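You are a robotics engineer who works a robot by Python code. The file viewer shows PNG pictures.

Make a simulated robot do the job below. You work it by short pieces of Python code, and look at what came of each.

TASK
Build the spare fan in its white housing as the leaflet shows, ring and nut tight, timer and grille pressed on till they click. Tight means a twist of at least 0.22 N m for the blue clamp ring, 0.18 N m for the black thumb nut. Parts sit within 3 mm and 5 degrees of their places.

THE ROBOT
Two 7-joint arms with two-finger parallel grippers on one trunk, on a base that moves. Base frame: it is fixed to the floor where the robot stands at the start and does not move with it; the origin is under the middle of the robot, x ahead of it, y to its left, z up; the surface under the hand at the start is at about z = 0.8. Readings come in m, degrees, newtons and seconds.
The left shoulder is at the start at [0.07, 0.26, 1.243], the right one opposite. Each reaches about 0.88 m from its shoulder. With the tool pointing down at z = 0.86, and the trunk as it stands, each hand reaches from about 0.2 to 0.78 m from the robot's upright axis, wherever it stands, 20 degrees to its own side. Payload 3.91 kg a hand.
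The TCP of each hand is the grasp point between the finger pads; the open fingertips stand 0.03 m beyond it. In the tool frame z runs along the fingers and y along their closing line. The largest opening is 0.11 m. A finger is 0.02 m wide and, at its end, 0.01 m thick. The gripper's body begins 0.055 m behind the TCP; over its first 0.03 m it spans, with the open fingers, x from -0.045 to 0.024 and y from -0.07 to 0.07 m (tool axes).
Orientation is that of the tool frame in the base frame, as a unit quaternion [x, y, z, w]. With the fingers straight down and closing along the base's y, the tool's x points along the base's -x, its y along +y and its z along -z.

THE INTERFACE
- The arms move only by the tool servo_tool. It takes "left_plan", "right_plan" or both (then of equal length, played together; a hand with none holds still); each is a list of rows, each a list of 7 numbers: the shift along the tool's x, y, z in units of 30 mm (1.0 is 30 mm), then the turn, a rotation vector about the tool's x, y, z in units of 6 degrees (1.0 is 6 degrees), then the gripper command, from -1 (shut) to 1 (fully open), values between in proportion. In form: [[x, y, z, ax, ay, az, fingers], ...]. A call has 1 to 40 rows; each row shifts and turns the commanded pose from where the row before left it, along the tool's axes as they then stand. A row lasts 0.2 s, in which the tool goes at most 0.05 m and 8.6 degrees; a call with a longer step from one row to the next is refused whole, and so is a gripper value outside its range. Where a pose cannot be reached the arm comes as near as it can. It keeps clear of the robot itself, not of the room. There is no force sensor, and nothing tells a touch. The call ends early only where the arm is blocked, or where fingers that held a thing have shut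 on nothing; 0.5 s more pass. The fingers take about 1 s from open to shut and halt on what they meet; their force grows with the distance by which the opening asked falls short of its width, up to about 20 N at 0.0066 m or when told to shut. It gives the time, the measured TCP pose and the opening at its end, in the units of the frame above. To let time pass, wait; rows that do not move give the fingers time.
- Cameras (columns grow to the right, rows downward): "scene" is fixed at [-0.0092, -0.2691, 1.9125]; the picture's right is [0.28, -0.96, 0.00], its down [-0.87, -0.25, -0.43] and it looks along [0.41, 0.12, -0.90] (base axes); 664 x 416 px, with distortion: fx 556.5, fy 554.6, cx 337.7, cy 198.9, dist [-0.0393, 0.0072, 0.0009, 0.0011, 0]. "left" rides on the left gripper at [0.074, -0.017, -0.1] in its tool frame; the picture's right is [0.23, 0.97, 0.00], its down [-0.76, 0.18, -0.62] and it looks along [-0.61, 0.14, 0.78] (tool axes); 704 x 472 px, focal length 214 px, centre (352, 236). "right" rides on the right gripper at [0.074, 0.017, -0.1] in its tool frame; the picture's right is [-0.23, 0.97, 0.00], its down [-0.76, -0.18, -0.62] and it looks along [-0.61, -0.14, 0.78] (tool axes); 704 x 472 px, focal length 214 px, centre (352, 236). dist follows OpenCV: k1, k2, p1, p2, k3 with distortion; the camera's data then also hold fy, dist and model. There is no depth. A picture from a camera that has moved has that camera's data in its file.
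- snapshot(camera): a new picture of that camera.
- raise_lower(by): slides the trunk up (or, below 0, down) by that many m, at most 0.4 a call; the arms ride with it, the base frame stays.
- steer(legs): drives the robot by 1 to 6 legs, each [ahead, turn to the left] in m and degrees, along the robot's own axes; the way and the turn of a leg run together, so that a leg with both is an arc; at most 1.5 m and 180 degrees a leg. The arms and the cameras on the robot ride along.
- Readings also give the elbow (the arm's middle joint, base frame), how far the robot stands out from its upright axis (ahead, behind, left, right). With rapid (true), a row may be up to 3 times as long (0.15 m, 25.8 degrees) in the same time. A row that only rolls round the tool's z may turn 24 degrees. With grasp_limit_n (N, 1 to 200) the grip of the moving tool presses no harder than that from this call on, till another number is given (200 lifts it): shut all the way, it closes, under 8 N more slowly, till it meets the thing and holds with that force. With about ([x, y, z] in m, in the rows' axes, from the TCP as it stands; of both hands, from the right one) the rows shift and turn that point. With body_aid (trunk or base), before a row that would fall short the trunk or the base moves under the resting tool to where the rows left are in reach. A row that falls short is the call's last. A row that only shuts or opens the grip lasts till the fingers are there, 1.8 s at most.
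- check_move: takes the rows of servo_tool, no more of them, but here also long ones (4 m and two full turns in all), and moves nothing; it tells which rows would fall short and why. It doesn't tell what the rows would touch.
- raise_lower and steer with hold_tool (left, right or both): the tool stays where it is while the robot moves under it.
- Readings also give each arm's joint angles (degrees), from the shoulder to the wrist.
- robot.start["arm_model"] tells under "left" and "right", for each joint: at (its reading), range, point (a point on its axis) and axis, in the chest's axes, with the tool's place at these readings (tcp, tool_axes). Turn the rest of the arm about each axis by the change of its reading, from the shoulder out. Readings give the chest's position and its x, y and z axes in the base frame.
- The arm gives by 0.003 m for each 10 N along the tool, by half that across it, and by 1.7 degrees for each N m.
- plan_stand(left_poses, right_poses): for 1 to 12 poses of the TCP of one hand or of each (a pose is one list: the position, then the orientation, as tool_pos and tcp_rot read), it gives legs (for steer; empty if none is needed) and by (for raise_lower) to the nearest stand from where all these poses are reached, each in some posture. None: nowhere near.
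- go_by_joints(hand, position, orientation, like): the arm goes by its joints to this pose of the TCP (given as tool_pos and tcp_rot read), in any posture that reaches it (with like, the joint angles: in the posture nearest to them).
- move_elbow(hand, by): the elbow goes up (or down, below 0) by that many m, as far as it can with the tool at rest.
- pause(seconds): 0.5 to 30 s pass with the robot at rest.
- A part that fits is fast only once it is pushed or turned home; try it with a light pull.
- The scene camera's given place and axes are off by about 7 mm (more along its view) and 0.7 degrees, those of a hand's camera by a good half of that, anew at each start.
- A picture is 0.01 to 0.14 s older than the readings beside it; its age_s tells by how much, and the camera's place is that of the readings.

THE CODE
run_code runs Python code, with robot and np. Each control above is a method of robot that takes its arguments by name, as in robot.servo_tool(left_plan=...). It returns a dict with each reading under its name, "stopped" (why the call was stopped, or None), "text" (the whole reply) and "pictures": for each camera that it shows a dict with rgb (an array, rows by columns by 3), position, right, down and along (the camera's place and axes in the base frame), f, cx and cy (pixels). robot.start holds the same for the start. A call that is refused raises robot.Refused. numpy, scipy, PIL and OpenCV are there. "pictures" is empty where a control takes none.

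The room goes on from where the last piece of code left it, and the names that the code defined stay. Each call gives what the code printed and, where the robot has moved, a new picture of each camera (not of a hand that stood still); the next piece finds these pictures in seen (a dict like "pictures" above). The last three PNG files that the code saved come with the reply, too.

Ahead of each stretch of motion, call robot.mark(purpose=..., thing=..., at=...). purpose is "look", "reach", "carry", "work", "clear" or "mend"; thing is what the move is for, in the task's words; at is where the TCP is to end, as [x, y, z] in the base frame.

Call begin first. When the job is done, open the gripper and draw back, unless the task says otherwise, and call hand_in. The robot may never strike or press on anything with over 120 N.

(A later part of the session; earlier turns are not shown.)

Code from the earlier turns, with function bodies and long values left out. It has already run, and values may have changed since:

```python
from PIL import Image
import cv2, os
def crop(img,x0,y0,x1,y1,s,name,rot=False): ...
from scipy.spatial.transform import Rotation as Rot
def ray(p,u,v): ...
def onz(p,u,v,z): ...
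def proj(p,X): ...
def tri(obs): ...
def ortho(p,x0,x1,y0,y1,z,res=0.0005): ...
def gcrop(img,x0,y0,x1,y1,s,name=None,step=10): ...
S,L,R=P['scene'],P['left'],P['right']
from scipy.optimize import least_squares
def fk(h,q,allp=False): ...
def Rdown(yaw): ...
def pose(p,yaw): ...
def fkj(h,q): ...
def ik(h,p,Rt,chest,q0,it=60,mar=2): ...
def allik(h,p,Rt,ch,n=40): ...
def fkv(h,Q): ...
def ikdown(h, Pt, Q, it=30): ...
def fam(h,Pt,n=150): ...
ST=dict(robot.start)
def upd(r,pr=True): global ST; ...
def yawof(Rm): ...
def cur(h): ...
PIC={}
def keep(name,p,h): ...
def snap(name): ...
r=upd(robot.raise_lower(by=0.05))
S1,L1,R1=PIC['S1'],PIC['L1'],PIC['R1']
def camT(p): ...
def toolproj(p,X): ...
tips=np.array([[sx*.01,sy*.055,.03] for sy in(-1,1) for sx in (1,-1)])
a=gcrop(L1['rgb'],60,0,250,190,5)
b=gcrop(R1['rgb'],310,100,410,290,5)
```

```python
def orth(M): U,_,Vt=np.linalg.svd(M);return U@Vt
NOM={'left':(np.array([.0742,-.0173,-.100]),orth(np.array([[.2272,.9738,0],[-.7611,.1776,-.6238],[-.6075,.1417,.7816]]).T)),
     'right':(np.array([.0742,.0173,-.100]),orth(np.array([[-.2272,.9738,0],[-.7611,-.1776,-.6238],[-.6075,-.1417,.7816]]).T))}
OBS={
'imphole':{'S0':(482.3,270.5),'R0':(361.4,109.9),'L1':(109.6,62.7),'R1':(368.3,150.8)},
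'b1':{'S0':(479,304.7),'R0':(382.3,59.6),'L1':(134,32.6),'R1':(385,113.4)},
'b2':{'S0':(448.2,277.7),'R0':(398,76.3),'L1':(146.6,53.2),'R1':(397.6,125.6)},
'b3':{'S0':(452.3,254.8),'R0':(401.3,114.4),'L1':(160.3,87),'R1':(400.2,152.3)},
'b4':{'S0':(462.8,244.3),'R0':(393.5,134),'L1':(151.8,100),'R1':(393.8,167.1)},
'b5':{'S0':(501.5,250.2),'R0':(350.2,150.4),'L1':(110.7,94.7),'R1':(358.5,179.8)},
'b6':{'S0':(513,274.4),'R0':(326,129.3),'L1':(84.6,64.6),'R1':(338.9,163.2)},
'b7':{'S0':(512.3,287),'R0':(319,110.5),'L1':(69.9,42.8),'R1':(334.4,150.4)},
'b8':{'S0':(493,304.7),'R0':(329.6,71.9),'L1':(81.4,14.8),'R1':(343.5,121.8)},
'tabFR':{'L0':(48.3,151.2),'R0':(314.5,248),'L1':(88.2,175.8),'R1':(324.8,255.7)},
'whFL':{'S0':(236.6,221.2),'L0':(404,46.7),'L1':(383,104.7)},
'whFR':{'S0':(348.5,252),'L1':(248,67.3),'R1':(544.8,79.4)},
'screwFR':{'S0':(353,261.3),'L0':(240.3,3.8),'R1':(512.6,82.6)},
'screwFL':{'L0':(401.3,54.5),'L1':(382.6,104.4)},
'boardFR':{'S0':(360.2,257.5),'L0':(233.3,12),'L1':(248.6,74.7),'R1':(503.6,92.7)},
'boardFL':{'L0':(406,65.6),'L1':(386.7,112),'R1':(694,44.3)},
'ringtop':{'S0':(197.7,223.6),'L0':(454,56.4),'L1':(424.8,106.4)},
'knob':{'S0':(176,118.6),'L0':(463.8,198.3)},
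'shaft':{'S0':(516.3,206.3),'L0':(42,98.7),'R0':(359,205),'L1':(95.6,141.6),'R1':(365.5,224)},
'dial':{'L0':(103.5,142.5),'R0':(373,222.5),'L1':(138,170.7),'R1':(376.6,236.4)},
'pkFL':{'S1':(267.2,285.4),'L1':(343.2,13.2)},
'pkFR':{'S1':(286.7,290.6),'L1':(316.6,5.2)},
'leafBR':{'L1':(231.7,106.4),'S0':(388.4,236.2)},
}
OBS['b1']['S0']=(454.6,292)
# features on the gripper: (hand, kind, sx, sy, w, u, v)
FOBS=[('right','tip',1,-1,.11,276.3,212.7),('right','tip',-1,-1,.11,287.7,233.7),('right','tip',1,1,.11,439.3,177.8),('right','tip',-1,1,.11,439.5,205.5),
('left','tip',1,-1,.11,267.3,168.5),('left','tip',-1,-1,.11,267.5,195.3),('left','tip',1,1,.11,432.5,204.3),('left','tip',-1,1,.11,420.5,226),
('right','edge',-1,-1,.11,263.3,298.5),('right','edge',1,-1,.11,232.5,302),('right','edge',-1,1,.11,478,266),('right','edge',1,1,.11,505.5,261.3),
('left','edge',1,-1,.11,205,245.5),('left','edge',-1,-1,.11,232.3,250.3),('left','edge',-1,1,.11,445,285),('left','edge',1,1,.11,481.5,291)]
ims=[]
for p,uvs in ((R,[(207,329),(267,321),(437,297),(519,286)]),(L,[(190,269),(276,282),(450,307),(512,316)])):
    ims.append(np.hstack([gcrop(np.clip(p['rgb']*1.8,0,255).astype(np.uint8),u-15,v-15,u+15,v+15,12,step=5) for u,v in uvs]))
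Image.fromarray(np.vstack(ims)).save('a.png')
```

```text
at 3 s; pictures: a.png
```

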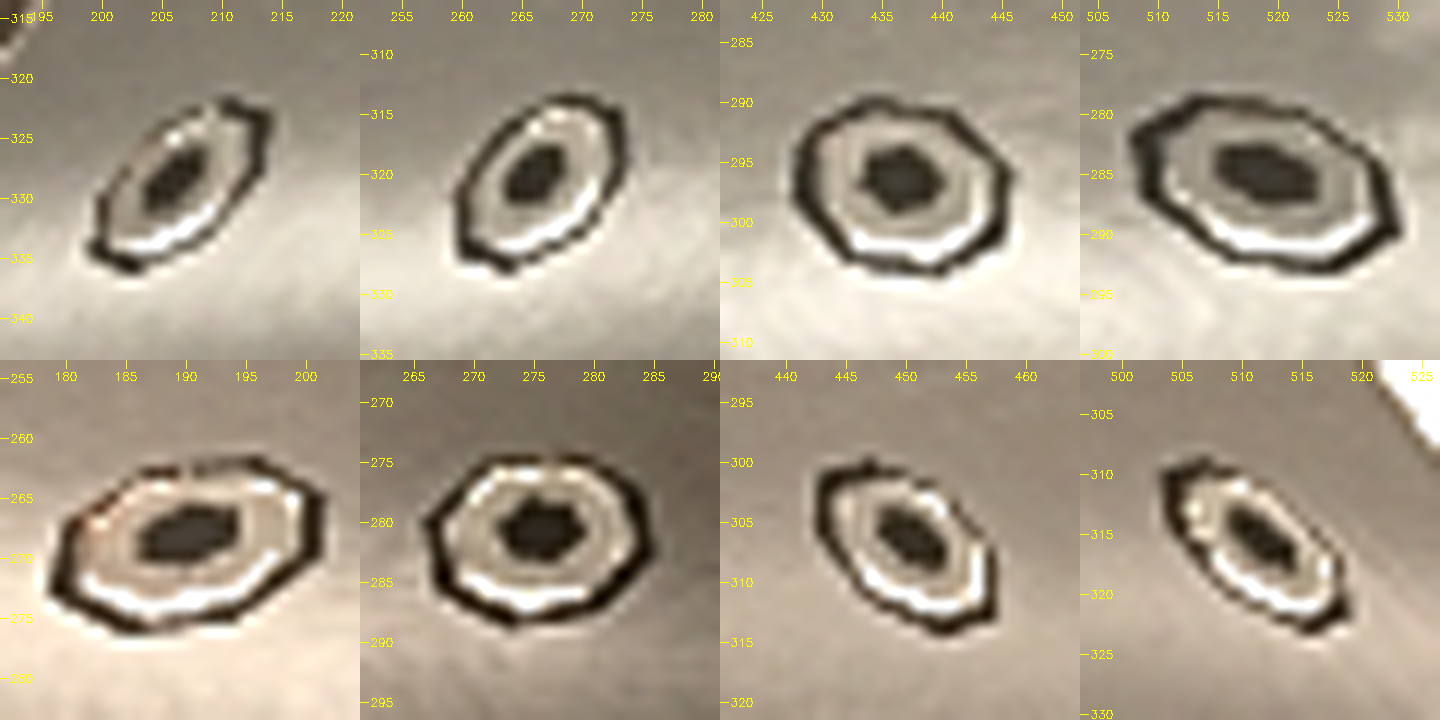

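```python
FOBS+=[('right','screw',1,-1,0,206.1,328.6),('right','screw',0,-1,0,266.0,320.1),('right','screw',0,1,0,436.7,296.4),('right','screw',1,1,0,519.0,285.0),
('left','screw',1,-1,0,190.2,268.0),('left','screw',0,-1,0,275.6,280.8),('left','screw',0,1,0,450.5,306.4),('left','screw',1,1,0,511.7,315.5)]
rv=lambda v:Rot.from_rotvec(v).as_matrix()
def withpose(p,c,Rc):
    d=dict(p);d['position']=c;d['right'],d['down'],d['along']=Rc.T;return d
def toolread(p):
    # mean of the tool reading and the pose implied by the camera's reading
    if 'm' not in p:
        c,Rc=camT(p);n,Rn=NOM[p['h']];R2=orth(Rc)@Rn.T;p2=c-R2@n
        p['m']=((p['tp']+p2)/2,orth(p['tR']+R2))
    return p['m']
CAL={};LM={};DP={}
def cam(n,cal=None,dp=None):
    p=PIC[n];h=p['h'];cal=CAL if cal is None else cal;dp=DP if dp is None else dp
    k=cal[h]
    if h=='scene':
        c,Rc=camT(p);d=withpose(p,c+k[:3],orth(Rc)@rv(k[3:6]))
    else:
        tp,tR=toolread(p);e=dp.get(n,np.zeros(6));tp=tp+e[:3];tR=rv(e[3:])@tR
        nn,Rn=NOM[h];d=withpose(p,tp+tR@(nn+k[:3]),tR@Rn@rv(k[3:6]));d['tp']=tp;d['tR']=tR
    d['cx']=p['cx']-.5;d['cy']=p['cy']-.5
    return d
def toolcam(h,cal=None):
    k=(CAL if cal is None else cal)[h];nn,Rn=NOM[h]
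    return withpose({'f':214.5,'cx':351.5,'cy':235.5},nn+k[:3],Rn@rv(k[3:6]))
G=np.array([.01,.03,0,.024,-.06,.025,.05])
for h in ('scene','left','right'): CAL[h]=np.zeros(6)
SP,SR=0.0006,np.radians(0.1)
def BA(pr=True):
    global G
    names=sorted({n for o in OBS.values() for n in o});hn=[n for n in names if n[0]!='S'];ls=list(OBS)
    for l in ls:
        if l not in LM: LM[l]=tri([(cam(n),*uv) for n,uv in OBS[l].items()])[0]
    x0=np.r_[CAL['scene'],CAL['left'],CAL['right'],G,np.concatenate([DP.get(n,np.zeros(6)) for n in hn]),np.concatenate([LM[l] for l in ls])]
    idx={n:[i for i,l in enumerate(ls) if n in OBS[l]] for n in names};uvs={n:np.array([OBS[ls[i]][n] for i in idx[n]]) for n in names}
    def un(x): return {'scene':x[:6],'left':x[6:12],'right':x[12:18]},x[18:25],{n:x[25+6*i:31+6*i] for i,n in enumerate(hn)},x[25+6*len(hn):].reshape(-1,3)
    def fres(cal,g):
        r=[];tc={h:toolcam(h,cal) for h in('left','right')}
        for h,k,sx,sy,w,u,v in FOBS:
            if k=='tip': r+=list(proj(tc[h],[sx*g[0],sy*(w/2+g[2]),g[1]])[0]-[u,v])
            elif k=='screw': r+=list((proj(tc[h],[g[3],sy*g[5+sx],g[4]])[0]-[u,v])*2)
            else:
                a,b=proj(tc[h],[[sx*g[0],sy*(w/2+g[2]),z] for z in(0.03,-0.04)]);t=(b-a)/np.linalg.norm(b-a);r.append((t[0]*(v-a[1])-t[1]*(u-a[0]))*.7)
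        return np.array(r)
    def f(x):
        cal,g,dp,X=un(x);r=[]
        for n in names: r.append((proj(cam(n,cal,dp),X[idx[n]])-uvs[n]).ravel()/0.4)
        r.append(fres(cal,g)/0.5)
        r.append(cal['scene']/np.r_[[.007]*3,[.01]*3])
        for h in('left','right'): r.append(cal[h]/np.r_[[.003]*3,[.006]*3])
        r.append((g[:3]-[.01,.03,0])/[.001,.0007,.0005])
        for n in hn: r.append(dp[n]/np.r_[[SP]*3,[SR]*3])
        return np.concatenate(r)
    s=least_squares(f,x0,x_scale=0.001,loss='soft_l1',f_scale=2,max_nfev=40)
    cal,G,dp,X=un(s.x);CAL.update(cal);DP.update(dp);LM.update(dict(zip(ls,X)))
    sd=np.sqrt(np.diag(np.linalg.pinv(s.jac.T@s.jac)));sc,sg,_,sX=un(sd)
    if pr:
        print('cost',s.cost,len(s.fun)-len(x0))
        for h in cal: print(h,cal[h][:3]*1000,np.degrees(cal[h][3:]),'sd',(sc[h][:3]*1000).round(1),np.degrees(sc[h][3:]).round(2))
        print('G',G,'fres',np.abs(fres(cal,G)).max())
        for n in hn: print(n,(dp[n][:3]*1000).round(1),np.degrees(dp[n][3:]).round(2),end='; ')
        print()
        for i,l in enumerate(ls): print(l,X[i],(sX[i]*1000).round(1),{n:round(float(e),1) for n,uv in OBS[l].items() for e in [np.linalg.norm(proj(cam(n),X[i])[0]-uv)] if e>0.8})
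BA()
```

```text
cost 25.17881439282094 123
scene [-3.7909  6.0631  3.4554] [ 0.0109 -0.0248  0.0599] sd [5.  4.6 2.8] [0.26 0.23 0.11]
left [-3.2519  1.7604  1.15  ] [-0.2234 -0.2394 -0.1772] sd [0.7 0.2 1.2] [0.16 0.09 0.05]
right [ 1.9426 -3.6549  2.1017] [0.277  0.1484 0.2365] sd [0.7 0.2 1.2] [0.17 0.09 0.06]
G [ 0.0096  0.0299  0.0003  0.0236 -0.063   0.0249  0.0454] fres 1.2971468821985468
L0 [0.  0.1 0. ] [-0.   -0.    0.01]; L1 [-0.2 -0.3  0.3] [-0.1   0.03 -0.02]; R0 [ 0.2 -0.1 -0.3] [-0.01 -0.01 -0.04]; R1 [-0.   0.3 -0. ] [ 0.04 -0.    0.01]; 
imphole [ 0.4084 -0.4496  0.8222] [1.3 0.8 2.2] {}
b1 [ 0.3547 -0.4059  0.8003] [1.3 0.8 2.2] {}
b2 [ 0.3793 -0.3865  0.8096] [1.3 0.7 2.1] {}
b3 [ 0.4335 -0.3849  0.801 ] [1.4 0.8 2.2] {}
b4 [ 0.4591 -0.4021  0.81  ] [1.4 0.8 2.2] {}
b5 [ 0.469  -0.4825  0.8093] [1.5 1.  2.4] {}
b6 [ 0.4264 -0.5163  0.8009] [1.4 1.  2.4] {}
b7 [ 0.3951 -0.5171  0.8104] [1.4 1.  2.4] {}
b8 [ 0.3504 -0.4866  0.8005] [1.3 0.9 2.3] {}
tabFR [ 0.6871 -0.6306  0.7988] [2.3 2.  3. ] {}
whFL [0.352  0.0572 0.8767] [1.2 1.  3.2] {}
whFR [ 0.3518 -0.1793  0.8761] [1.2 0.7 1.9] {}
screwFR [ 0.3566 -0.1891  0.816 ] [1.3 0.7 2.1] {}
screwFL [0.3572 0.0653 0.8207] [1.4 1.3 6.3] {}
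boardFR [ 0.3685 -0.201   0.8157] [1.3 0.7 2. ] {}
boardFL [0.3689 0.0791 0.8154] [1.4 1.1 2.5] {}
ringtop [0.3405 0.1485 0.8286] [1.4 1.5 3.7] {}
knob [0.5587 0.2862 0.8559] [3.9 5.3 8.3] {}
shaft [ 0.5429 -0.484   0.88  ] [1.4 0.9 2.1] {}
dial [ 0.6209 -0.468   0.8323] [1.7 1.1 2.3] {}
pkFL [ 0.2501 -0.0395  0.8424] [1.3 0.9 3.2] {}
pkFR [ 0.2509 -0.0812  0.8443] [1.3 0.8 2.9] {}
leafBR [ 0.4359 -0.2455  0.8024] [1.6 1.  3.1] {}
at 3 s; pictures: none, as the robot has not moved
```

```python
def T3(**k): 
    X,r=tri([(cam(n),*uv) for n,uv in k.items()]);return X.round(4),float(np.abs(r).max())
print('bot near',T3(R0=(360.6,173.8),L0=(91,81.7),S0=(499.8,228.7),R1=(366.5,197.3),L1=(130,122.5)))
print('bot left',T3(R0=(370.4,184.5),L0=(106,100.7),L1=(141,136.7)))
print('bot right',T3(R0=(345.3,185.5),S0=(518,225),R1=(353.8,207)))
print('top near',T3(R0=(361,179),L0=(80,82.3),S0=(501.7,224.5)))
print('top left',T3(L0=(96,102.3),S0=(496.5,213)))
print('cap',T3(L0=(69,96.5),S0=(511.2,214),R0=(358.4,193.6)))
for uv in [(267.2,285.4),(286.7,290.6),(281.3,306.3),(261.8,300.5)]: print(onz(cam('S1'),*uv,0.843))
for uv in [(293.6,335.5),(316,342.7),(310.3,361.2),(287.8,354.5)]: print(onz(cam('S1'),*uv,0.885))
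def og(n,cx,cy,z,half=0.04,res=0.0002,gain=1.0):
    im=ortho(cam(n) if isinstance(n,str) else n,cx-half,cx+half,cy-half,cy+half,z,res);N=int(round(2*half/res));im=np.clip(im[:N,:N]*gain,0,255).astype(np.uint8).copy()
    for k in np.arange(np.ceil((cx-half)*100),(cx+half)*100):
        Y=int((cx+half-k/100)/res);cv2.line(im,(0,Y),(8,Y),(255,255,0));cv2.putText(im,'%d'%(k*10),(9,Y+4),0,.35,(255,255,0))
    for k in np.arange(np.ceil((cy-half)*100),(cy+half)*100):
        X=int((cy+half-k/100)/res);cv2.line(im,(X,0),(X,8),(255,255,0));cv2.putText(im,'%d'%(k*10),(X-14,20),0,.35,(255,255,0))
    cv2.drawMarker(im,(N//2,N//2),(255,0,0),cv2.MARKER_CROSS,12)
    return im
def sv(name,*ims):
    H=max(i.shape[0] for i in ims);Image.fromarray(np.hstack([np.pad(i,((0,H-i.shape[0]),(0,4),(0,0))) for i in ims])).save(name)
sv('a.png',*[og(n,.543,-.484,.816,gain=1.6) for n in('S0','R0','L0')])
```

```text
bot near (array([ 0.5218, -0.4735,  0.7989]), 0.3)
bot left (array([ 0.5481, -0.4585,  0.8009]), 0.4)
bot right (array([ 0.5328, -0.5074,  0.8144]), 0.6)
top near (array([ 0.5223, -0.4729,  0.8201]), 0.6)
top left (array([ 0.547 , -0.4568,  0.8224]), 0.9)
cap (array([ 0.5434, -0.484 ,  0.8384]), 0.3)
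[ 0.2504 -0.0404  0.843 ]
[ 0.2512 -0.081   0.843 ]
[ 0.2182 -0.0808  0.843 ]
[ 0.2184 -0.0403  0.843 ]
[ 0.1636 -0.1271  0.885 ]
[ 0.1626 -0.1706  0.885 ]
[ 0.1281 -0.1704  0.885 ]
[ 0.1279 -0.1277  0.885 ]
at 3 s; pictures: a.png
```

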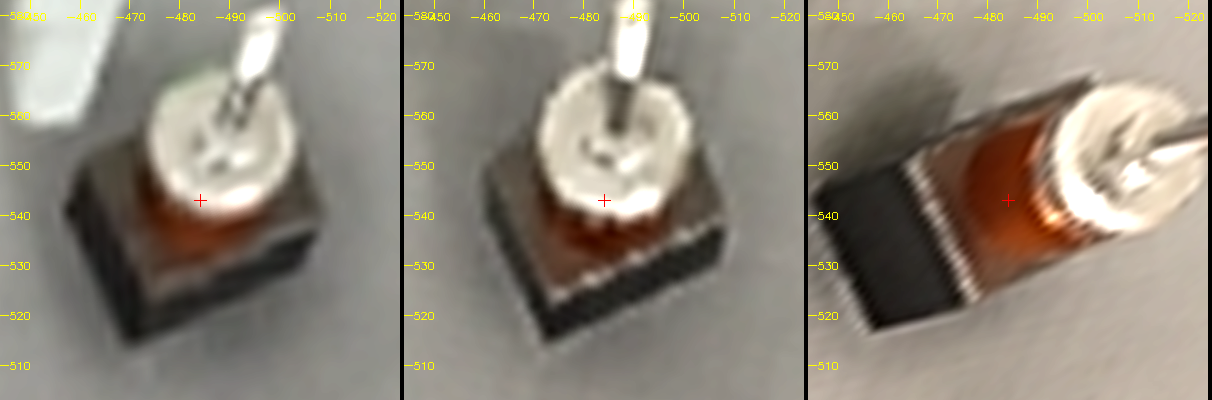

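```python
def chest(): return np.array(ST['chest position'])
def qn(h): return np.array(ST[h+'_joint angles'])
a=fam('right',np.array([.53,-.484,1.0])-chest(),300)
q1,e=ik('right',np.array([.53,-.484,1.0]),Rdown(116),chest(),a[1]);print(a[0],q1,e)
robot.mark(purpose='reach',thing='motor',at=[0.543,-0.484,0.853])
P_=pose([.53,-.484,1.0],116)
try:
    r=upd(robot.go_by_joints(hand='right',position=P_[:3],orientation=P_[3:],like=[float(x) for x in q1]))
    snap('R2');snap('S2')
except robot.Refused as ex: print(ex)
```

```text
17.905612290930975 [ 101.8717   39.0474 -129.8563   60.6154  -65.4353   23.4621   -2.5322] 0.04040647163077546
t 7.8 stopped: None chest [-0.0781, -0.0003, 1.2961]
  left [0.3783 0.0072 1.233 ] yaw -0.00 z [0.    0.002] w 0.1099 q [ 141.2   -2.8 -123.2  100.7  -44.5   44.1 -163.6]
  right [ 0.5302 -0.4838  1.    ] yaw 116.24 z [0.0028 0.0006] w 0.1101 q [ 100.7   39.5 -126.8   60.2  -67.2   21.7   -3.7]
at 8 s; pictures: scene, right
```

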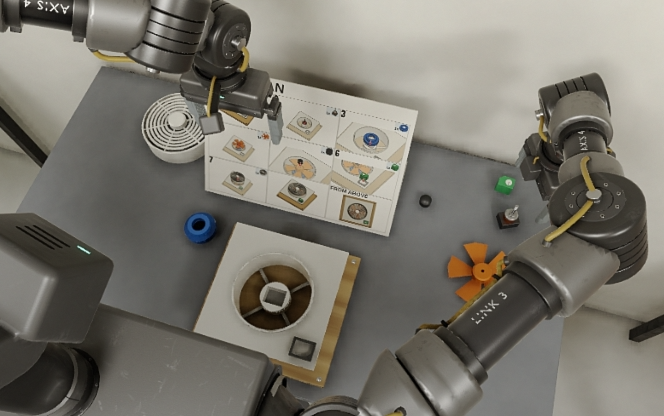

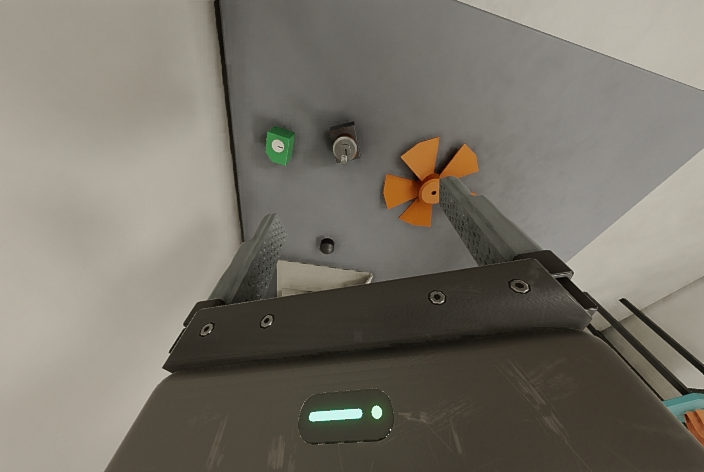

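```python
def marks(n,x0,y0,x1,y1,s,name=None,pts=None,gain=1.0,curves=None):
    c=cam(n);im=gcrop(np.clip(c['rgb']*gain,0,255).astype(np.uint8),x0,y0,x1,y1,s)
    for l,X in (LM if pts is None else pts).items():
        if (X-c['position'])@c['along']<=0: continue
        u,v=proj(c,X)[0]
        if x0<u<x1 and y0<v<y1:
            U,V=int((u-x0+.5)*s),int((v-y0+.5)*s);cv2.circle(im,(U,V),2,(0,255,255),-1);cv2.putText(im,l,(U+5,V-5),0,.4,(0,255,255))
    for C in curves or []:
        uv=(proj(c,C)-[x0-.5,y0-.5])*s
        cv2.polylines(im,[np.round(uv*16).astype(np.int32)],False,(0,255,255),1,cv2.LINE_AA,4)
    if name: Image.fromarray(im).save(name)
    return im
marks('R2',255,110,490,265,6,'a.png')
marks('R2',255,110,375,175,12,'b.png',pts={},gain=1.4);
```

```text
at 8 s; pictures: a.png, b.png
```

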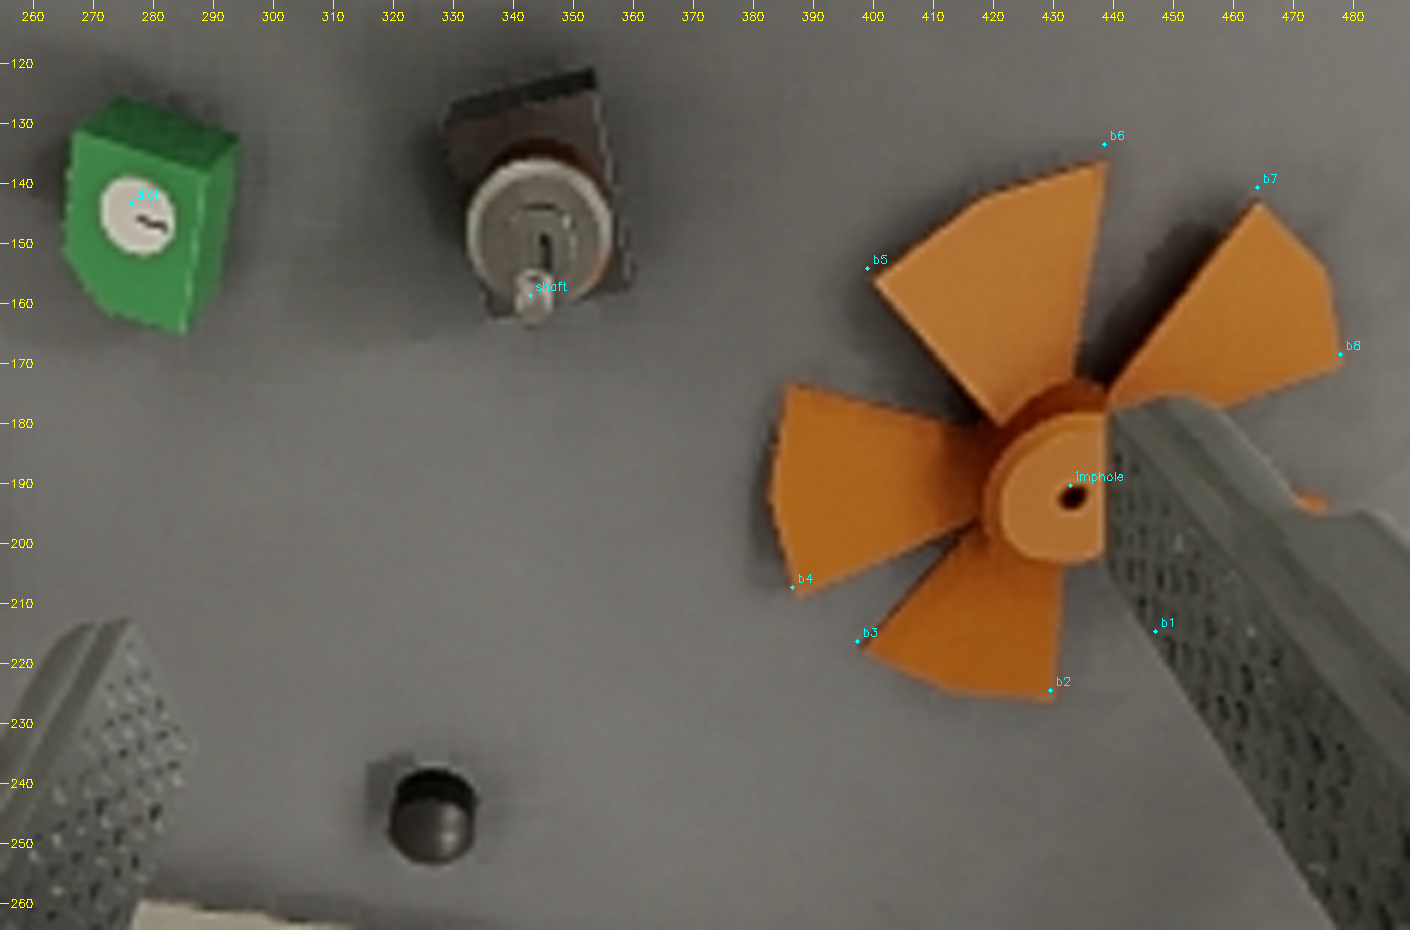

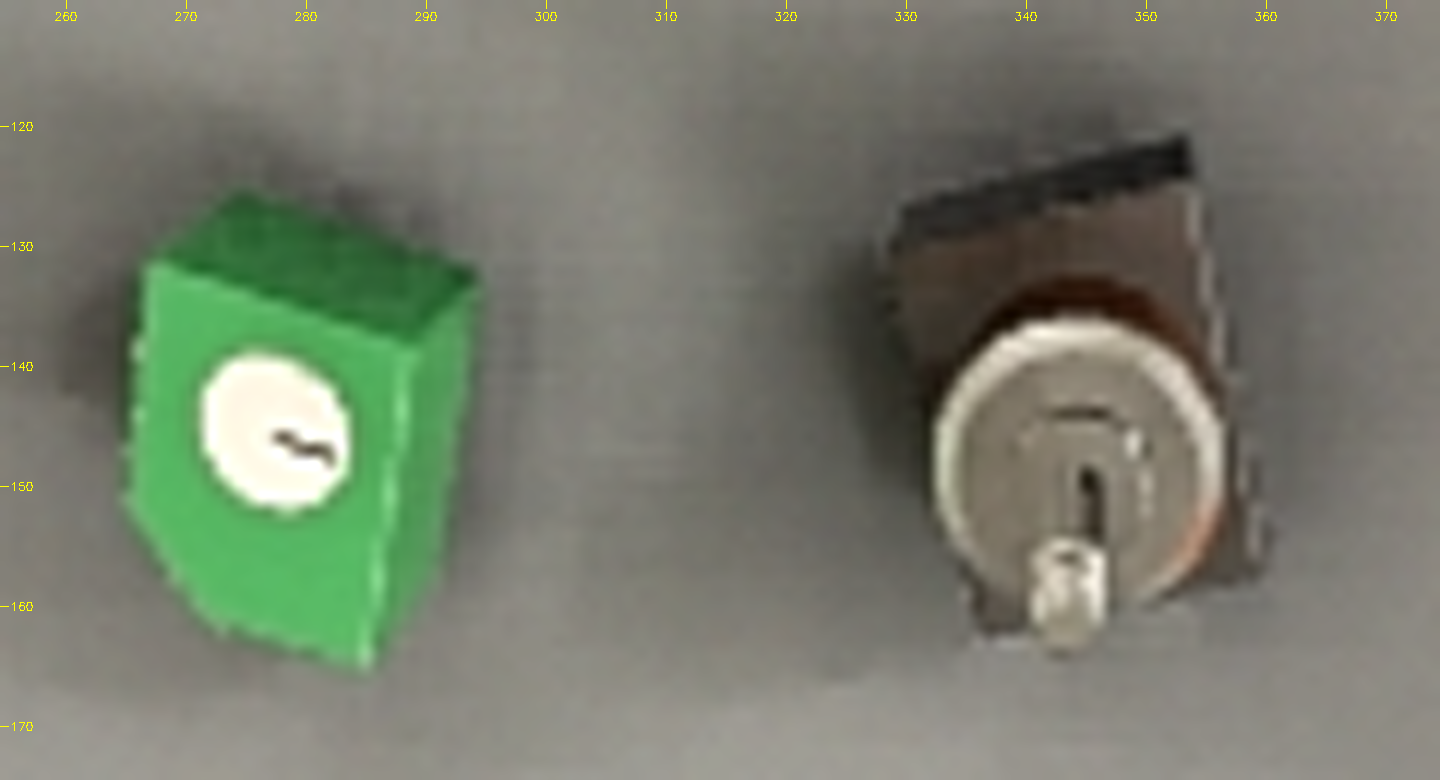

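```python
def add(n,**k):
    for l,uv in k.items(): OBS.setdefault(l,{})[n]=uv
add('R2',imphole=(433.2,192.3),b2=(430,226.5),b3=(398,218),b4=(387.5,209.2),b5=(400,156.6),b6=(439.2,136.1),b7=(464.4,142.7),b8=(478.3,170.3),dial=(277.5,145.4),shaft=(343.3,160.6))
BA()
c=cam('R2')
Q=np.array([onz(c,*uv,0.818) for uv in [(328.3,130.3),(354.2,124.2),(360,157.3),(336.3,162.8)]]);print(Q,Q.mean(0),[ (np.linalg.norm(d).round(4),np.degrees(np.arctan2(d[1],d[0])).round(1)) for d in np.roll(Q,-1,0)-Q])
print('cap',T3(L0=(69,96.5),S0=(511.2,214),R0=(358.4,193.6),R2=(344.4,148.3)))
Q=np.array([onz(c,*uv,0.831) for uv in [(266.6,131),(288.8,138.2),(285.3,165.5),(272,161.8),(264.7,150.7)]]);print(Q,[ (np.linalg.norm(d).round(4),np.degrees(np.arctan2(d[1],d[0])).round(1)) for d in np.roll(Q,-1,0)-Q])
print('nut',T3(S0=(425,200.5),R0=(449.5,164),R2=(326.6,245.6)))
```

```text
cost 27.570036596196925 143
scene [-3.2491  6.2271  3.1853] [-0.0287 -0.0428  0.0442] sd [4.9 4.5 2.7] [0.25 0.23 0.1 ]
left [-3.1118  1.6857  0.4874] [-0.129  -0.2186 -0.1717] sd [0.6 0.2 1. ] [0.12 0.09 0.05]
right [ 2.1206 -3.6559  1.4192] [0.3823 0.1713 0.2191] sd [0.6 0.2 1. ] [0.12 0.08 0.06]
G [ 0.0097  0.0299  0.0005  0.0236 -0.0634  0.025   0.0456] fres 1.2185598972387766
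L0 [-0.   0.1  0. ] [-0.01  0.01  0.02]; L1 [-0.2 -0.3  0.3] [-0.11  0.03 -0.01]; R0 [ 0.2  0.1 -0.2] [ 0.02 -0.01 -0.04]; R1 [0.1 0.5 0.1] [ 0.07 -0.03  0.01]; R2 [-0.1 -0.3 -0.2] [-0.03 -0.02  0.  ]; 
imphole [ 0.4075 -0.4489  0.8239] [0.6 0.6 1.5] {}
b1 [ 0.3538 -0.4054  0.8021] [0.7 0.6 1.6] {}
b2 [ 0.3783 -0.3859  0.8116] [0.7 0.6 1.5] {}
b3 [ 0.4322 -0.3844  0.8028] [0.7 0.6 1.6] {}
b4 [ 0.4577 -0.4015  0.812 ] [0.6 0.6 1.5] {}
b5 [ 0.4676 -0.4816  0.8114] [0.6 0.6 1.6] {}
b6 [ 0.4252 -0.5153  0.803 ] [0.7 0.6 1.6] {}
b7 [ 0.3941 -0.5164  0.812 ] [0.7 0.6 1.5] {}
b8 [ 0.3495 -0.4859  0.8023] [0.7 0.6 1.5] {}
tabFR [ 0.6854 -0.6294  0.8001] [1.4 1.7 2.3] {}
whFL [0.3511 0.0569 0.8779] [0.8 0.9 3. ] {}
whFR [ 0.3509 -0.1792  0.8777] [0.7 0.6 1.5] {}
screwFR [ 0.3556 -0.1889  0.8176] [0.8 0.7 1.6] {}
screwFL [0.3561 0.065  0.822 ] [1.  1.3 6.2] {}
boardFR [ 0.3675 -0.2008  0.8173] [0.7 0.6 1.5] {}
boardFL [0.3677 0.0786 0.8175] [0.9 1.  2. ] {}
ringtop [0.3394 0.148  0.8301] [1.  1.4 3.5] {}
knob [0.5574 0.2856 0.8568] [3.8 5.3 8.2] {}
shaft [ 0.542  -0.4835  0.881 ] [0.6 0.6 1.4] {}
dial [ 0.6195 -0.4673  0.8335] [0.7 0.6 1.6] {}
pkFL [ 0.2492 -0.0397  0.8441] [0.9 0.8 2.9] {}
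pkFR [ 0.2501 -0.0814  0.846 ] [0.9 0.8 2.7] {}
leafBR [ 0.4347 -0.2452  0.8041] [1.1 1.  2.7] {}
[[ 0.5644 -0.4934  0.818 ]
 [ 0.5357 -0.5068  0.818 ]
 [ 0.5194 -0.4709  0.818 ]
 [ 0.548  -0.457   0.818 ]] [ 0.5419 -0.482   0.818 ] [(np.float64(0.0317), np.float64(-155.0)), (np.float64(0.0394), np.float64(114.4)), (np.float64(0.0318), np.float64(26.0)), (np.float64(0.04), np.float64(-65.6))]
cap (array([ 0.5422, -0.4834,  0.8396]), 0.3)
[[ 0.6326 -0.4798  0.831 ]
 [ 0.6075 -0.4776  0.831 ]
 [ 0.6102 -0.4439  0.831 ]
 [ 0.6265 -0.4449  0.831 ]
 [ 0.6352 -0.4567  0.831 ]] [(np.float64(0.0253), np.float64(175.1)), (np.float64(0.0339), np.float64(85.4)), (np.float64(0.0164), np.float64(-3.6)), (np.float64(0.0146), np.float64(-53.9)), (np.float64(0.0232), np.float64(-96.3))]
nut (array([ 0.5377, -0.3023,  0.8072]), 0.2)
at 8 s; pictures: none, as the robot has not moved
```

```python
from scipy.interpolate import PchipInterpolator
# state = x,y,z,yaw,opening
CMD={'right':np.array([.53,-.484,1.0,116,.11]),'left':np.array([.3783,.007,1.233,0,.11])}
def gcmd(w): return float(np.clip(w/0.11*2-1,-1,1))
def path(h,wps,n=None,v=0.04,wmax=8.0,nmin=3,ease=0.25):
    W=np.vstack([CMD[h]]+[np.array(w,float) for w in wps])
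    d=np.maximum(np.linalg.norm(np.diff(W[:,:3],axis=0),axis=1)/v,np.abs(np.diff(W[:,3]))/wmax)+1e-3
    s=np.r_[0,np.cumsum(d)];F=PchipInterpolator(s,W)(np.linspace(0,s[-1],600))
    d=np.maximum(np.linalg.norm(np.diff(F[:,:3],axis=0),axis=1)/v,np.abs(np.diff(F[:,3]))/wmax)+1e-6;s=np.r_[0,np.cumsum(d)]
    if n is None: n=max(nmin,int(np.ceil(s[-1]/(1-ease))))
    t=np.linspace(0,1,1001);vel=np.clip(np.minimum(t,1-t)/max(ease,1e-6),0,1);u=np.cumsum(vel);u=(u-u[0])/(u[-1]-u[0])
    ss=np.interp(np.arange(1,n+1)/n,t,u)*s[-1]
    return np.stack([np.interp(ss,s,F[:,i]) for i in range(5)],1)
def rows(h,Wp):
    out=[];a=CMD[h]
    for b in Wp:
        Ra,Rb=Rdown(a[3]),Rdown(b[3])
        r=np.r_[Ra.T@(b[:3]-a[:3])/0.03,0,0,-(b[3]-a[3])/6,gcmd(b[4])];r[np.abs(r)<1e-7]=0
        out.append([float(x) for x in r]);a=b
    return out
HIST=[]
def run(pr=True,**k):
    ex={a:k.pop(a) for a in list(k) if a not in('left','right')}
    N=len(next(iter(k.values())))
    for i in range(0,N,40):
        r=robot.servo_tool(**{h+'_plan':rows(h,W[i:i+40]) for h,W in k.items()},**ex);upd(r,False)
        for h,W in k.items():
            CMD[h]=W[i:i+40][-1].copy();p,Rm=cur(h)
            if h in r['pictures']:
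                pp=dict(r['pictures'][h]);pp.update(h=h,tp=p,tR=Rm);p,Rm=toolread(pp)
            dy=(yawof(Rm)-CMD[h][3]+180)%360-180
            HIST.append((h,CMD[h].copy(),p,Rm,qn(h),chest(),ST[h+'_gripper_width']))
            if pr: print('t',ST['time'],h,'cmd',CMD[h],'err mm',((p-CMD[h][:3])*1000).round(1),'dyaw %.2f'%dy,'tilt',np.degrees(Rm[:2,2]).round(2),'w',ST[h+'_gripper_width'],'q',qn(h),'chest',chest())
        if r['stopped'] or 'short' in r['text']: print('!!',r['text']);break
    return r
def chk(**k):
    N=len(next(iter(k.values())));ix=np.unique(np.linspace(0,N-1,min(N,40)).round().astype(int))
    r=robot.check_move(**{h+'_plan':rows(h,W[ix]) for h,W in k.items()});print(r['text']);return r
W=path('right',[[.542,-.4835,.92,115,.06],[.542,-.4835,.855,115,.048]],v=0.03)
r=chk(right=W);print(r.keys(),len(W))
```

```text
every row is in reach
dict_keys(['stopped', 'text', 'every row is in reach', 'pictures']) 7
at 8 s; pictures: scene
```

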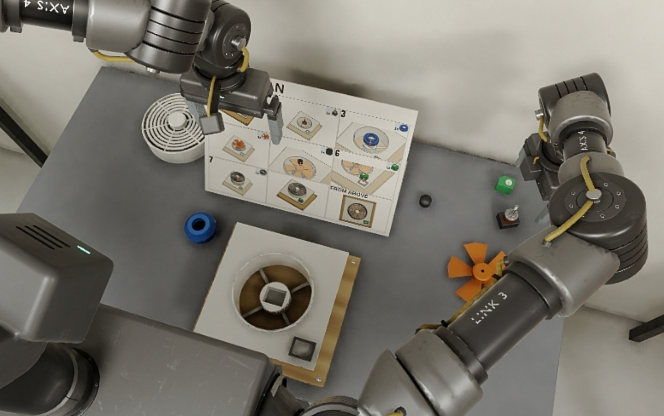

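```python
robot.mark(purpose='reach',thing='motor',at=[0.542,-0.4835,0.855])
run(right=W);snap('R3')
def circ(c,r,n=60): 
    t=np.linspace(0,2*np.pi,n);return np.array(c)+np.stack([r*np.cos(t),r*np.sin(t),0*t],1)
def rect(c,a,b,yaw):
    return np.array(c)+np.array([[a,b,0],[-a,b,0],[-a,-b,0],[a,-b,0],[a,b,0]])/2@Rot.from_euler('z',yaw,degrees=True).as_matrix().T
marks('R3',270,140,430,300,7,'a.png',gain=1.4,curves=[circ([.542,-.4835,.840],.0145),rect([.542,-.4835,.821],.031,.039,25),rect([.542,-.4835,.801],.031,.039,25)]);
```

```text
t 9.6 right cmd [  0.542   -0.4835   0.855  115.       0.048 ] err mm [1.1 1.1 2.3] dyaw -0.09 tilt [ 0. -0.] w 0.0481 q [  80.7   29.7 -128.3   36.9  -54.6   27.    -6.1] chest [-0.0785 -0.0006  1.2961]
at 10 s; pictures: scene, right, a.png
```

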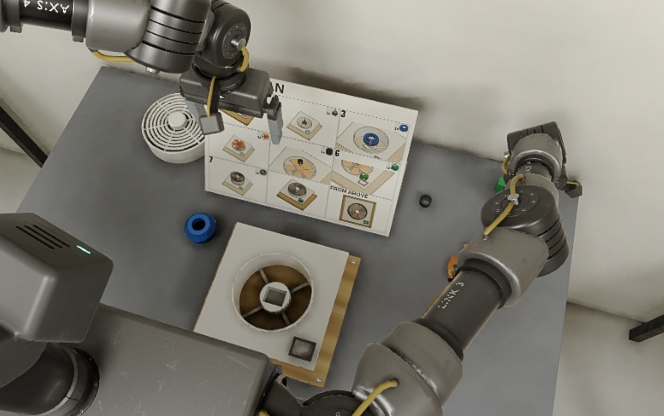

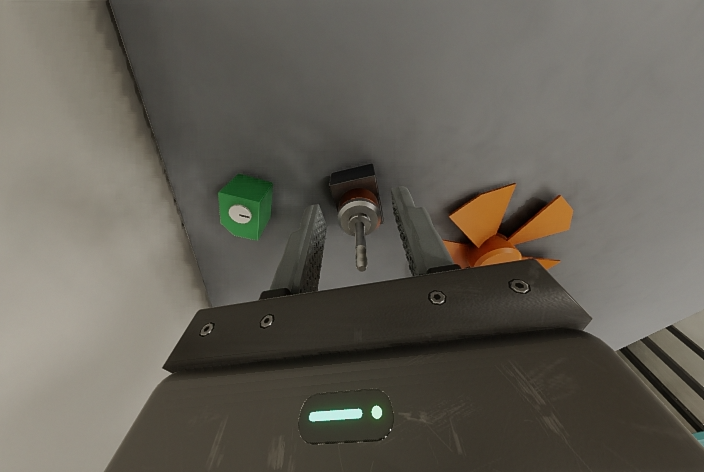

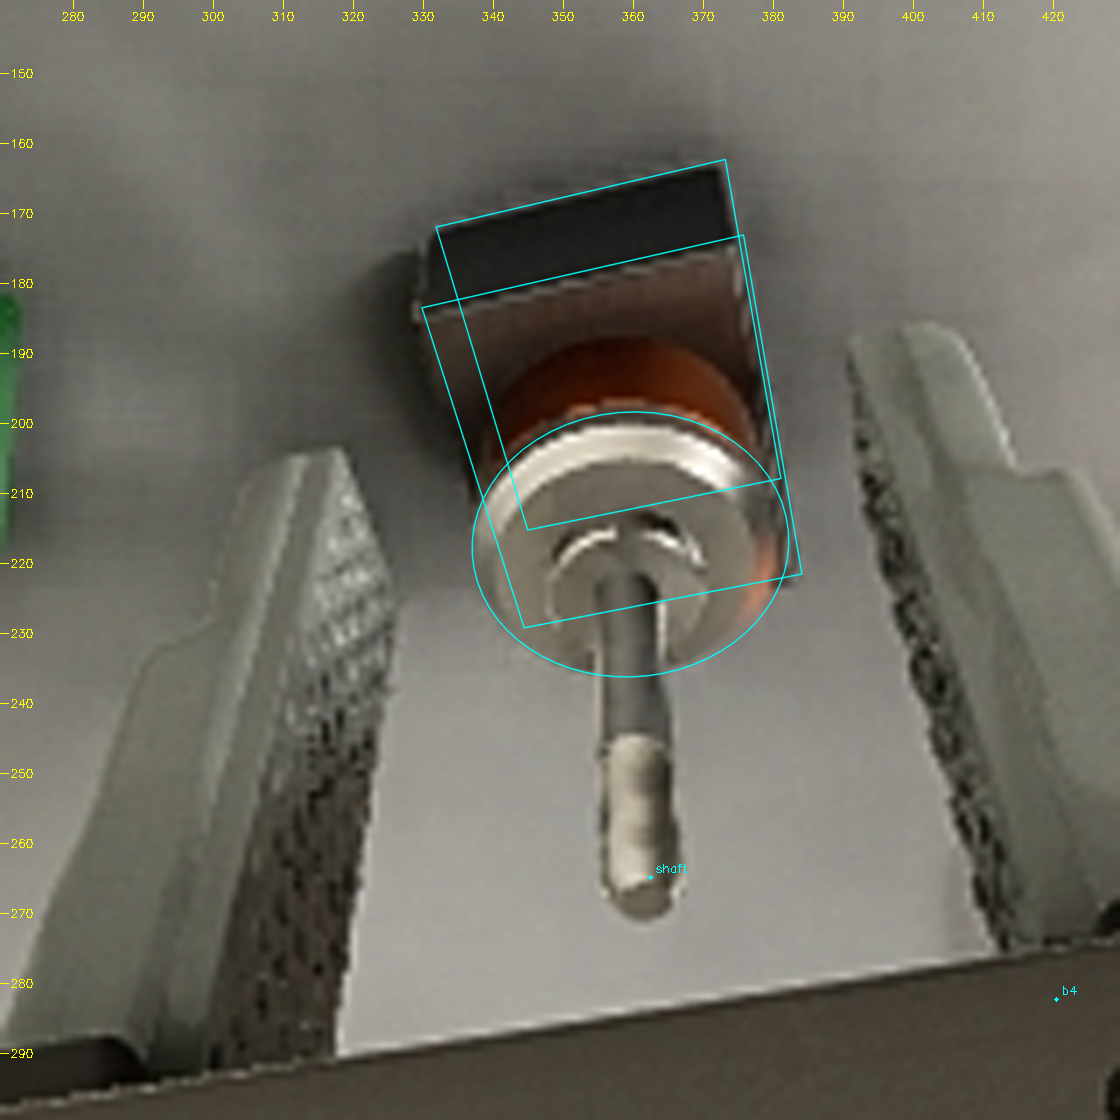

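```python
print(PIC['R3']['tp'],toolread(PIC['R3'])[0],ST['time'],fkj('right',qn('right'))[0]+chest())
a=marks('R3',210,165,285,245,8,gain=1.4);b=marks('R3',440,175,580,275,6,gain=1.4);sv('a.png',a,b)
```

```text
[ 0.5431 -0.4824  0.8573] [ 0.5433 -0.4824  0.8564] 9.6 [ 0.543  -0.4838  0.8572]
at 10 s; pictures: a.png
```

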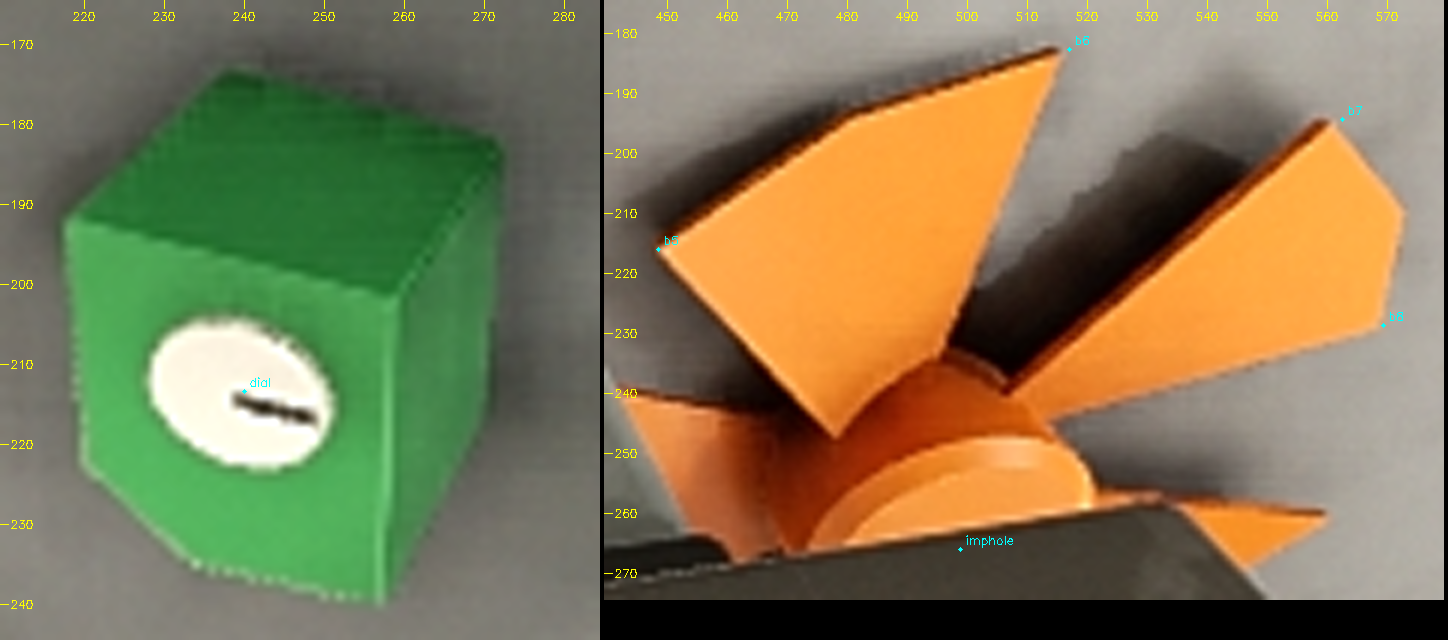

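```python
add('R3',b5=(448.3,215.8),b6=(515.7,182.6),b7=(560,194.4),b8=(569,228.8),dial=(239.4,213.9),shaft=(361,268.2),
 m1=(329,185),m2=(375.3,174.4),m3=(382.7,223.3),m1b=(331,173),m2b=(372.6,163.2),t1=(217.4,191.7),t2=(259,201.6),t3=(257.6,240.2),t4=(233.5,235.6),t5=(219.4,222.8),t1b=(238.2,172.7),t2b=(272.3,182))
add('R2',shaft=(343.3,161.2),m1=(328.3,130.3),m2=(354.2,124.2),m3=(360,157.3),m1b=(329.8,126.6),m2b=(353.4,120.7),t1=(266.6,131),t2=(288.8,138.2),t3=(285.3,165.5),t4=(272,161.8),t5=(264.7,150.7),t1b=(274.5,125.2),t2b=(294.4,132.2))
add('R0',t1=(366.6,217.9),t2=(366.6,217.9),t3=(382.5,216.4),t2b=(366.4,210.4));del OBS['t1']['R0']
add('L0',t2=(95.8,134.6),t3=(115.2,140.4),t2b=(109.5,131))
FOBS+=[('right','tip',1,-1,.0481,318.2,203.6),('right','tip',1,1,.0481,390.6,187.7),('right','edge',-1,-1,.0481,317.5,290),('right','edge',-1,1,.0481,410.7,275.3)]
BA()
c=cam('R3');print(c['tp'],c['tR'].T@(LM['shaft']-c['tp']))
```

```text
cost 41.105807832116746 185
scene [-2.845   6.4502  3.2224] [-0.0361 -0.0408  0.0223] sd [4.9 4.5 2.6] [0.25 0.23 0.1 ]
left [-2.9549  1.6125  0.3256] [-0.1565 -0.2088 -0.1799] sd [0.4 0.2 0.9] [0.1  0.08 0.05]
right [ 2.3275 -3.6021  1.3048] [0.308  0.179  0.2243] sd [0.5 0.2 0.9] [0.1  0.07 0.05]
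G [ 0.0097  0.0299  0.0006  0.0236 -0.0635  0.0251  0.0458] fres 1.2719136562824644
L0 [-0.   0.1  0.1] [-0.02  0.02  0.02]; L1 [-0.2 -0.4  0.3] [-0.11  0.02 -0.  ]; R0 [ 0.2  0.3 -0.2] [ 0.03 -0.01 -0.  ]; R1 [0.1 0.5 0.1] [ 0.08 -0.02  0.03]; R2 [ 0.1 -0.2 -0.4] [-0.06 -0.04 -0.01]; R3 [-0.2 -0.3  0.1] [ 0.03  0.   -0.03]; 
imphole [ 0.4078 -0.4487  0.8241] [0.5 0.5 1.2] {}
b1 [ 0.3541 -0.4052  0.8024] [0.6 0.6 1.4] {}
b2 [ 0.3786 -0.3857  0.8118] [0.5 0.5 1.2] {}
b3 [ 0.4325 -0.3842  0.8031] [0.5 0.5 1.3] {}
b4 [ 0.458  -0.4013  0.8122] [0.5 0.5 1.2] {}
b5 [ 0.4677 -0.4817  0.8116] [0.5 0.5 1.1] {}
b6 [ 0.4256 -0.5152  0.8029] [0.5 0.5 1.1] {}
b7 [ 0.3946 -0.5162  0.8117] [0.5 0.5 1.1] {}
b8 [ 0.3498 -0.4859  0.8027] [0.5 0.5 1.1] {}
tabFR [ 0.6856 -0.6289  0.8007] [1.3 1.6 1.9] {}
whFL [0.3511 0.0568 0.8784] [0.7 0.8 2.9] {}
whFR [ 0.351  -0.1791  0.878 ] [0.6 0.6 1.3] {}
screwFR [ 0.3557 -0.1889  0.818 ] [0.6 0.6 1.4] {}
screwFL [0.3562 0.0649 0.8227] [0.8 1.2 6.1] {}
boardFR [ 0.3677 -0.2008  0.8177] [0.6 0.6 1.3] {}
boardFL [0.3678 0.0785 0.8179] [0.8 0.9 1.8] {}
ringtop [0.3395 0.148  0.8304] [0.9 1.4 3.5] {}
knob [0.5575 0.2857 0.8569] [3.8 5.3 8.1] {}
shaft [ 0.5421 -0.4827  0.8823] [0.4 0.5 1. ] {}
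dial [ 0.6198 -0.4672  0.8338] [0.5 0.5 1.1] {}
pkFL [ 0.2494 -0.0397  0.8444] [0.8 0.8 2.9] {}
pkFR [ 0.2503 -0.0814  0.8463] [0.8 0.7 2.6] {}
leafBR [ 0.4349 -0.2451  0.8044] [1.  0.9 2.6] {}
m1 [ 0.5643 -0.4943  0.8225] [0.5 1.  2.4] {}
m2 [ 0.5361 -0.5074  0.8223] [0.6 0.9 2.4] {}
m3 [ 0.5205 -0.4723  0.8234] [0.6 1.  2. ] {}
m1b [ 0.5644 -0.4941  0.8016] [0.5 1.1 3. ] {}
m2b [ 0.5365 -0.5078  0.8032] [0.6 1.  3.1] {}
t1 [ 0.6329 -0.4796  0.8309] [0.9 1.  1.9] {}
t2 [ 0.6074 -0.4777  0.8311] [0.5 0.5 1.2] {}
t3 [ 0.6102 -0.4443  0.8318] [0.5 0.6 1.1] {}
t4 [ 0.627  -0.4452  0.8317] [0.9 1.2 1.8] {}
t5 [ 0.6337 -0.4576  0.8345] [0.9 1.2 1.8] {}
t1b [ 0.6325 -0.4796  0.7997] [1.1 1.1 2.6] {}
t2b [ 0.6074 -0.4775  0.8006] [0.5 0.6 1.3] {}
[ 0.5431 -0.4827  0.8565] [-0.0004  0.0009 -0.0258]
at 10 s; pictures: none, as the robot has not moved
```

```python
def st(h,**k):
    a=CMD[h].copy()
    for n,v in k.items():
        if n[0]=='d': a['x y z yaw w'.split().index(n[1:])]+=v
        else: a['x y z yaw w'.split().index(n)]=v
    return a
a=st('right',dx=-.0009,dz=-.0015,w=.036);b=a.copy();b[4]=0
run(right=np.array([a,b]));snap('R4')
marks('R4',270,140,430,300,7,'a.png',gain=1.4)
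WL=path('left',[[.34,.148,1.02,240,.085]],wmax=8.4,ease=0.15);print(len(WL))
WR=path('right',[[.538,-.482,.90,115,0],[.46,-.43,.96,110,0],[.33,-.29,.975,99,0],[.237,-.092,.965,90,0]],n=len(WL))
r=chk(left=WL,right=WR)
```

```text
t 10.6 right cmd [  0.5411  -0.4835   0.8535 115.       0.    ] err mm [ 1.3 -1.2  0.1] dyaw -0.09 tilt [ 0. -0.] w 0.0275 q [  80.7   29.9 -128.1   37.3  -54.4   26.7   -6.1] chest [-0.0783 -0.0004  1.2962]
34
every row is in reach
at 11 s; pictures: scene, right, a.png
```

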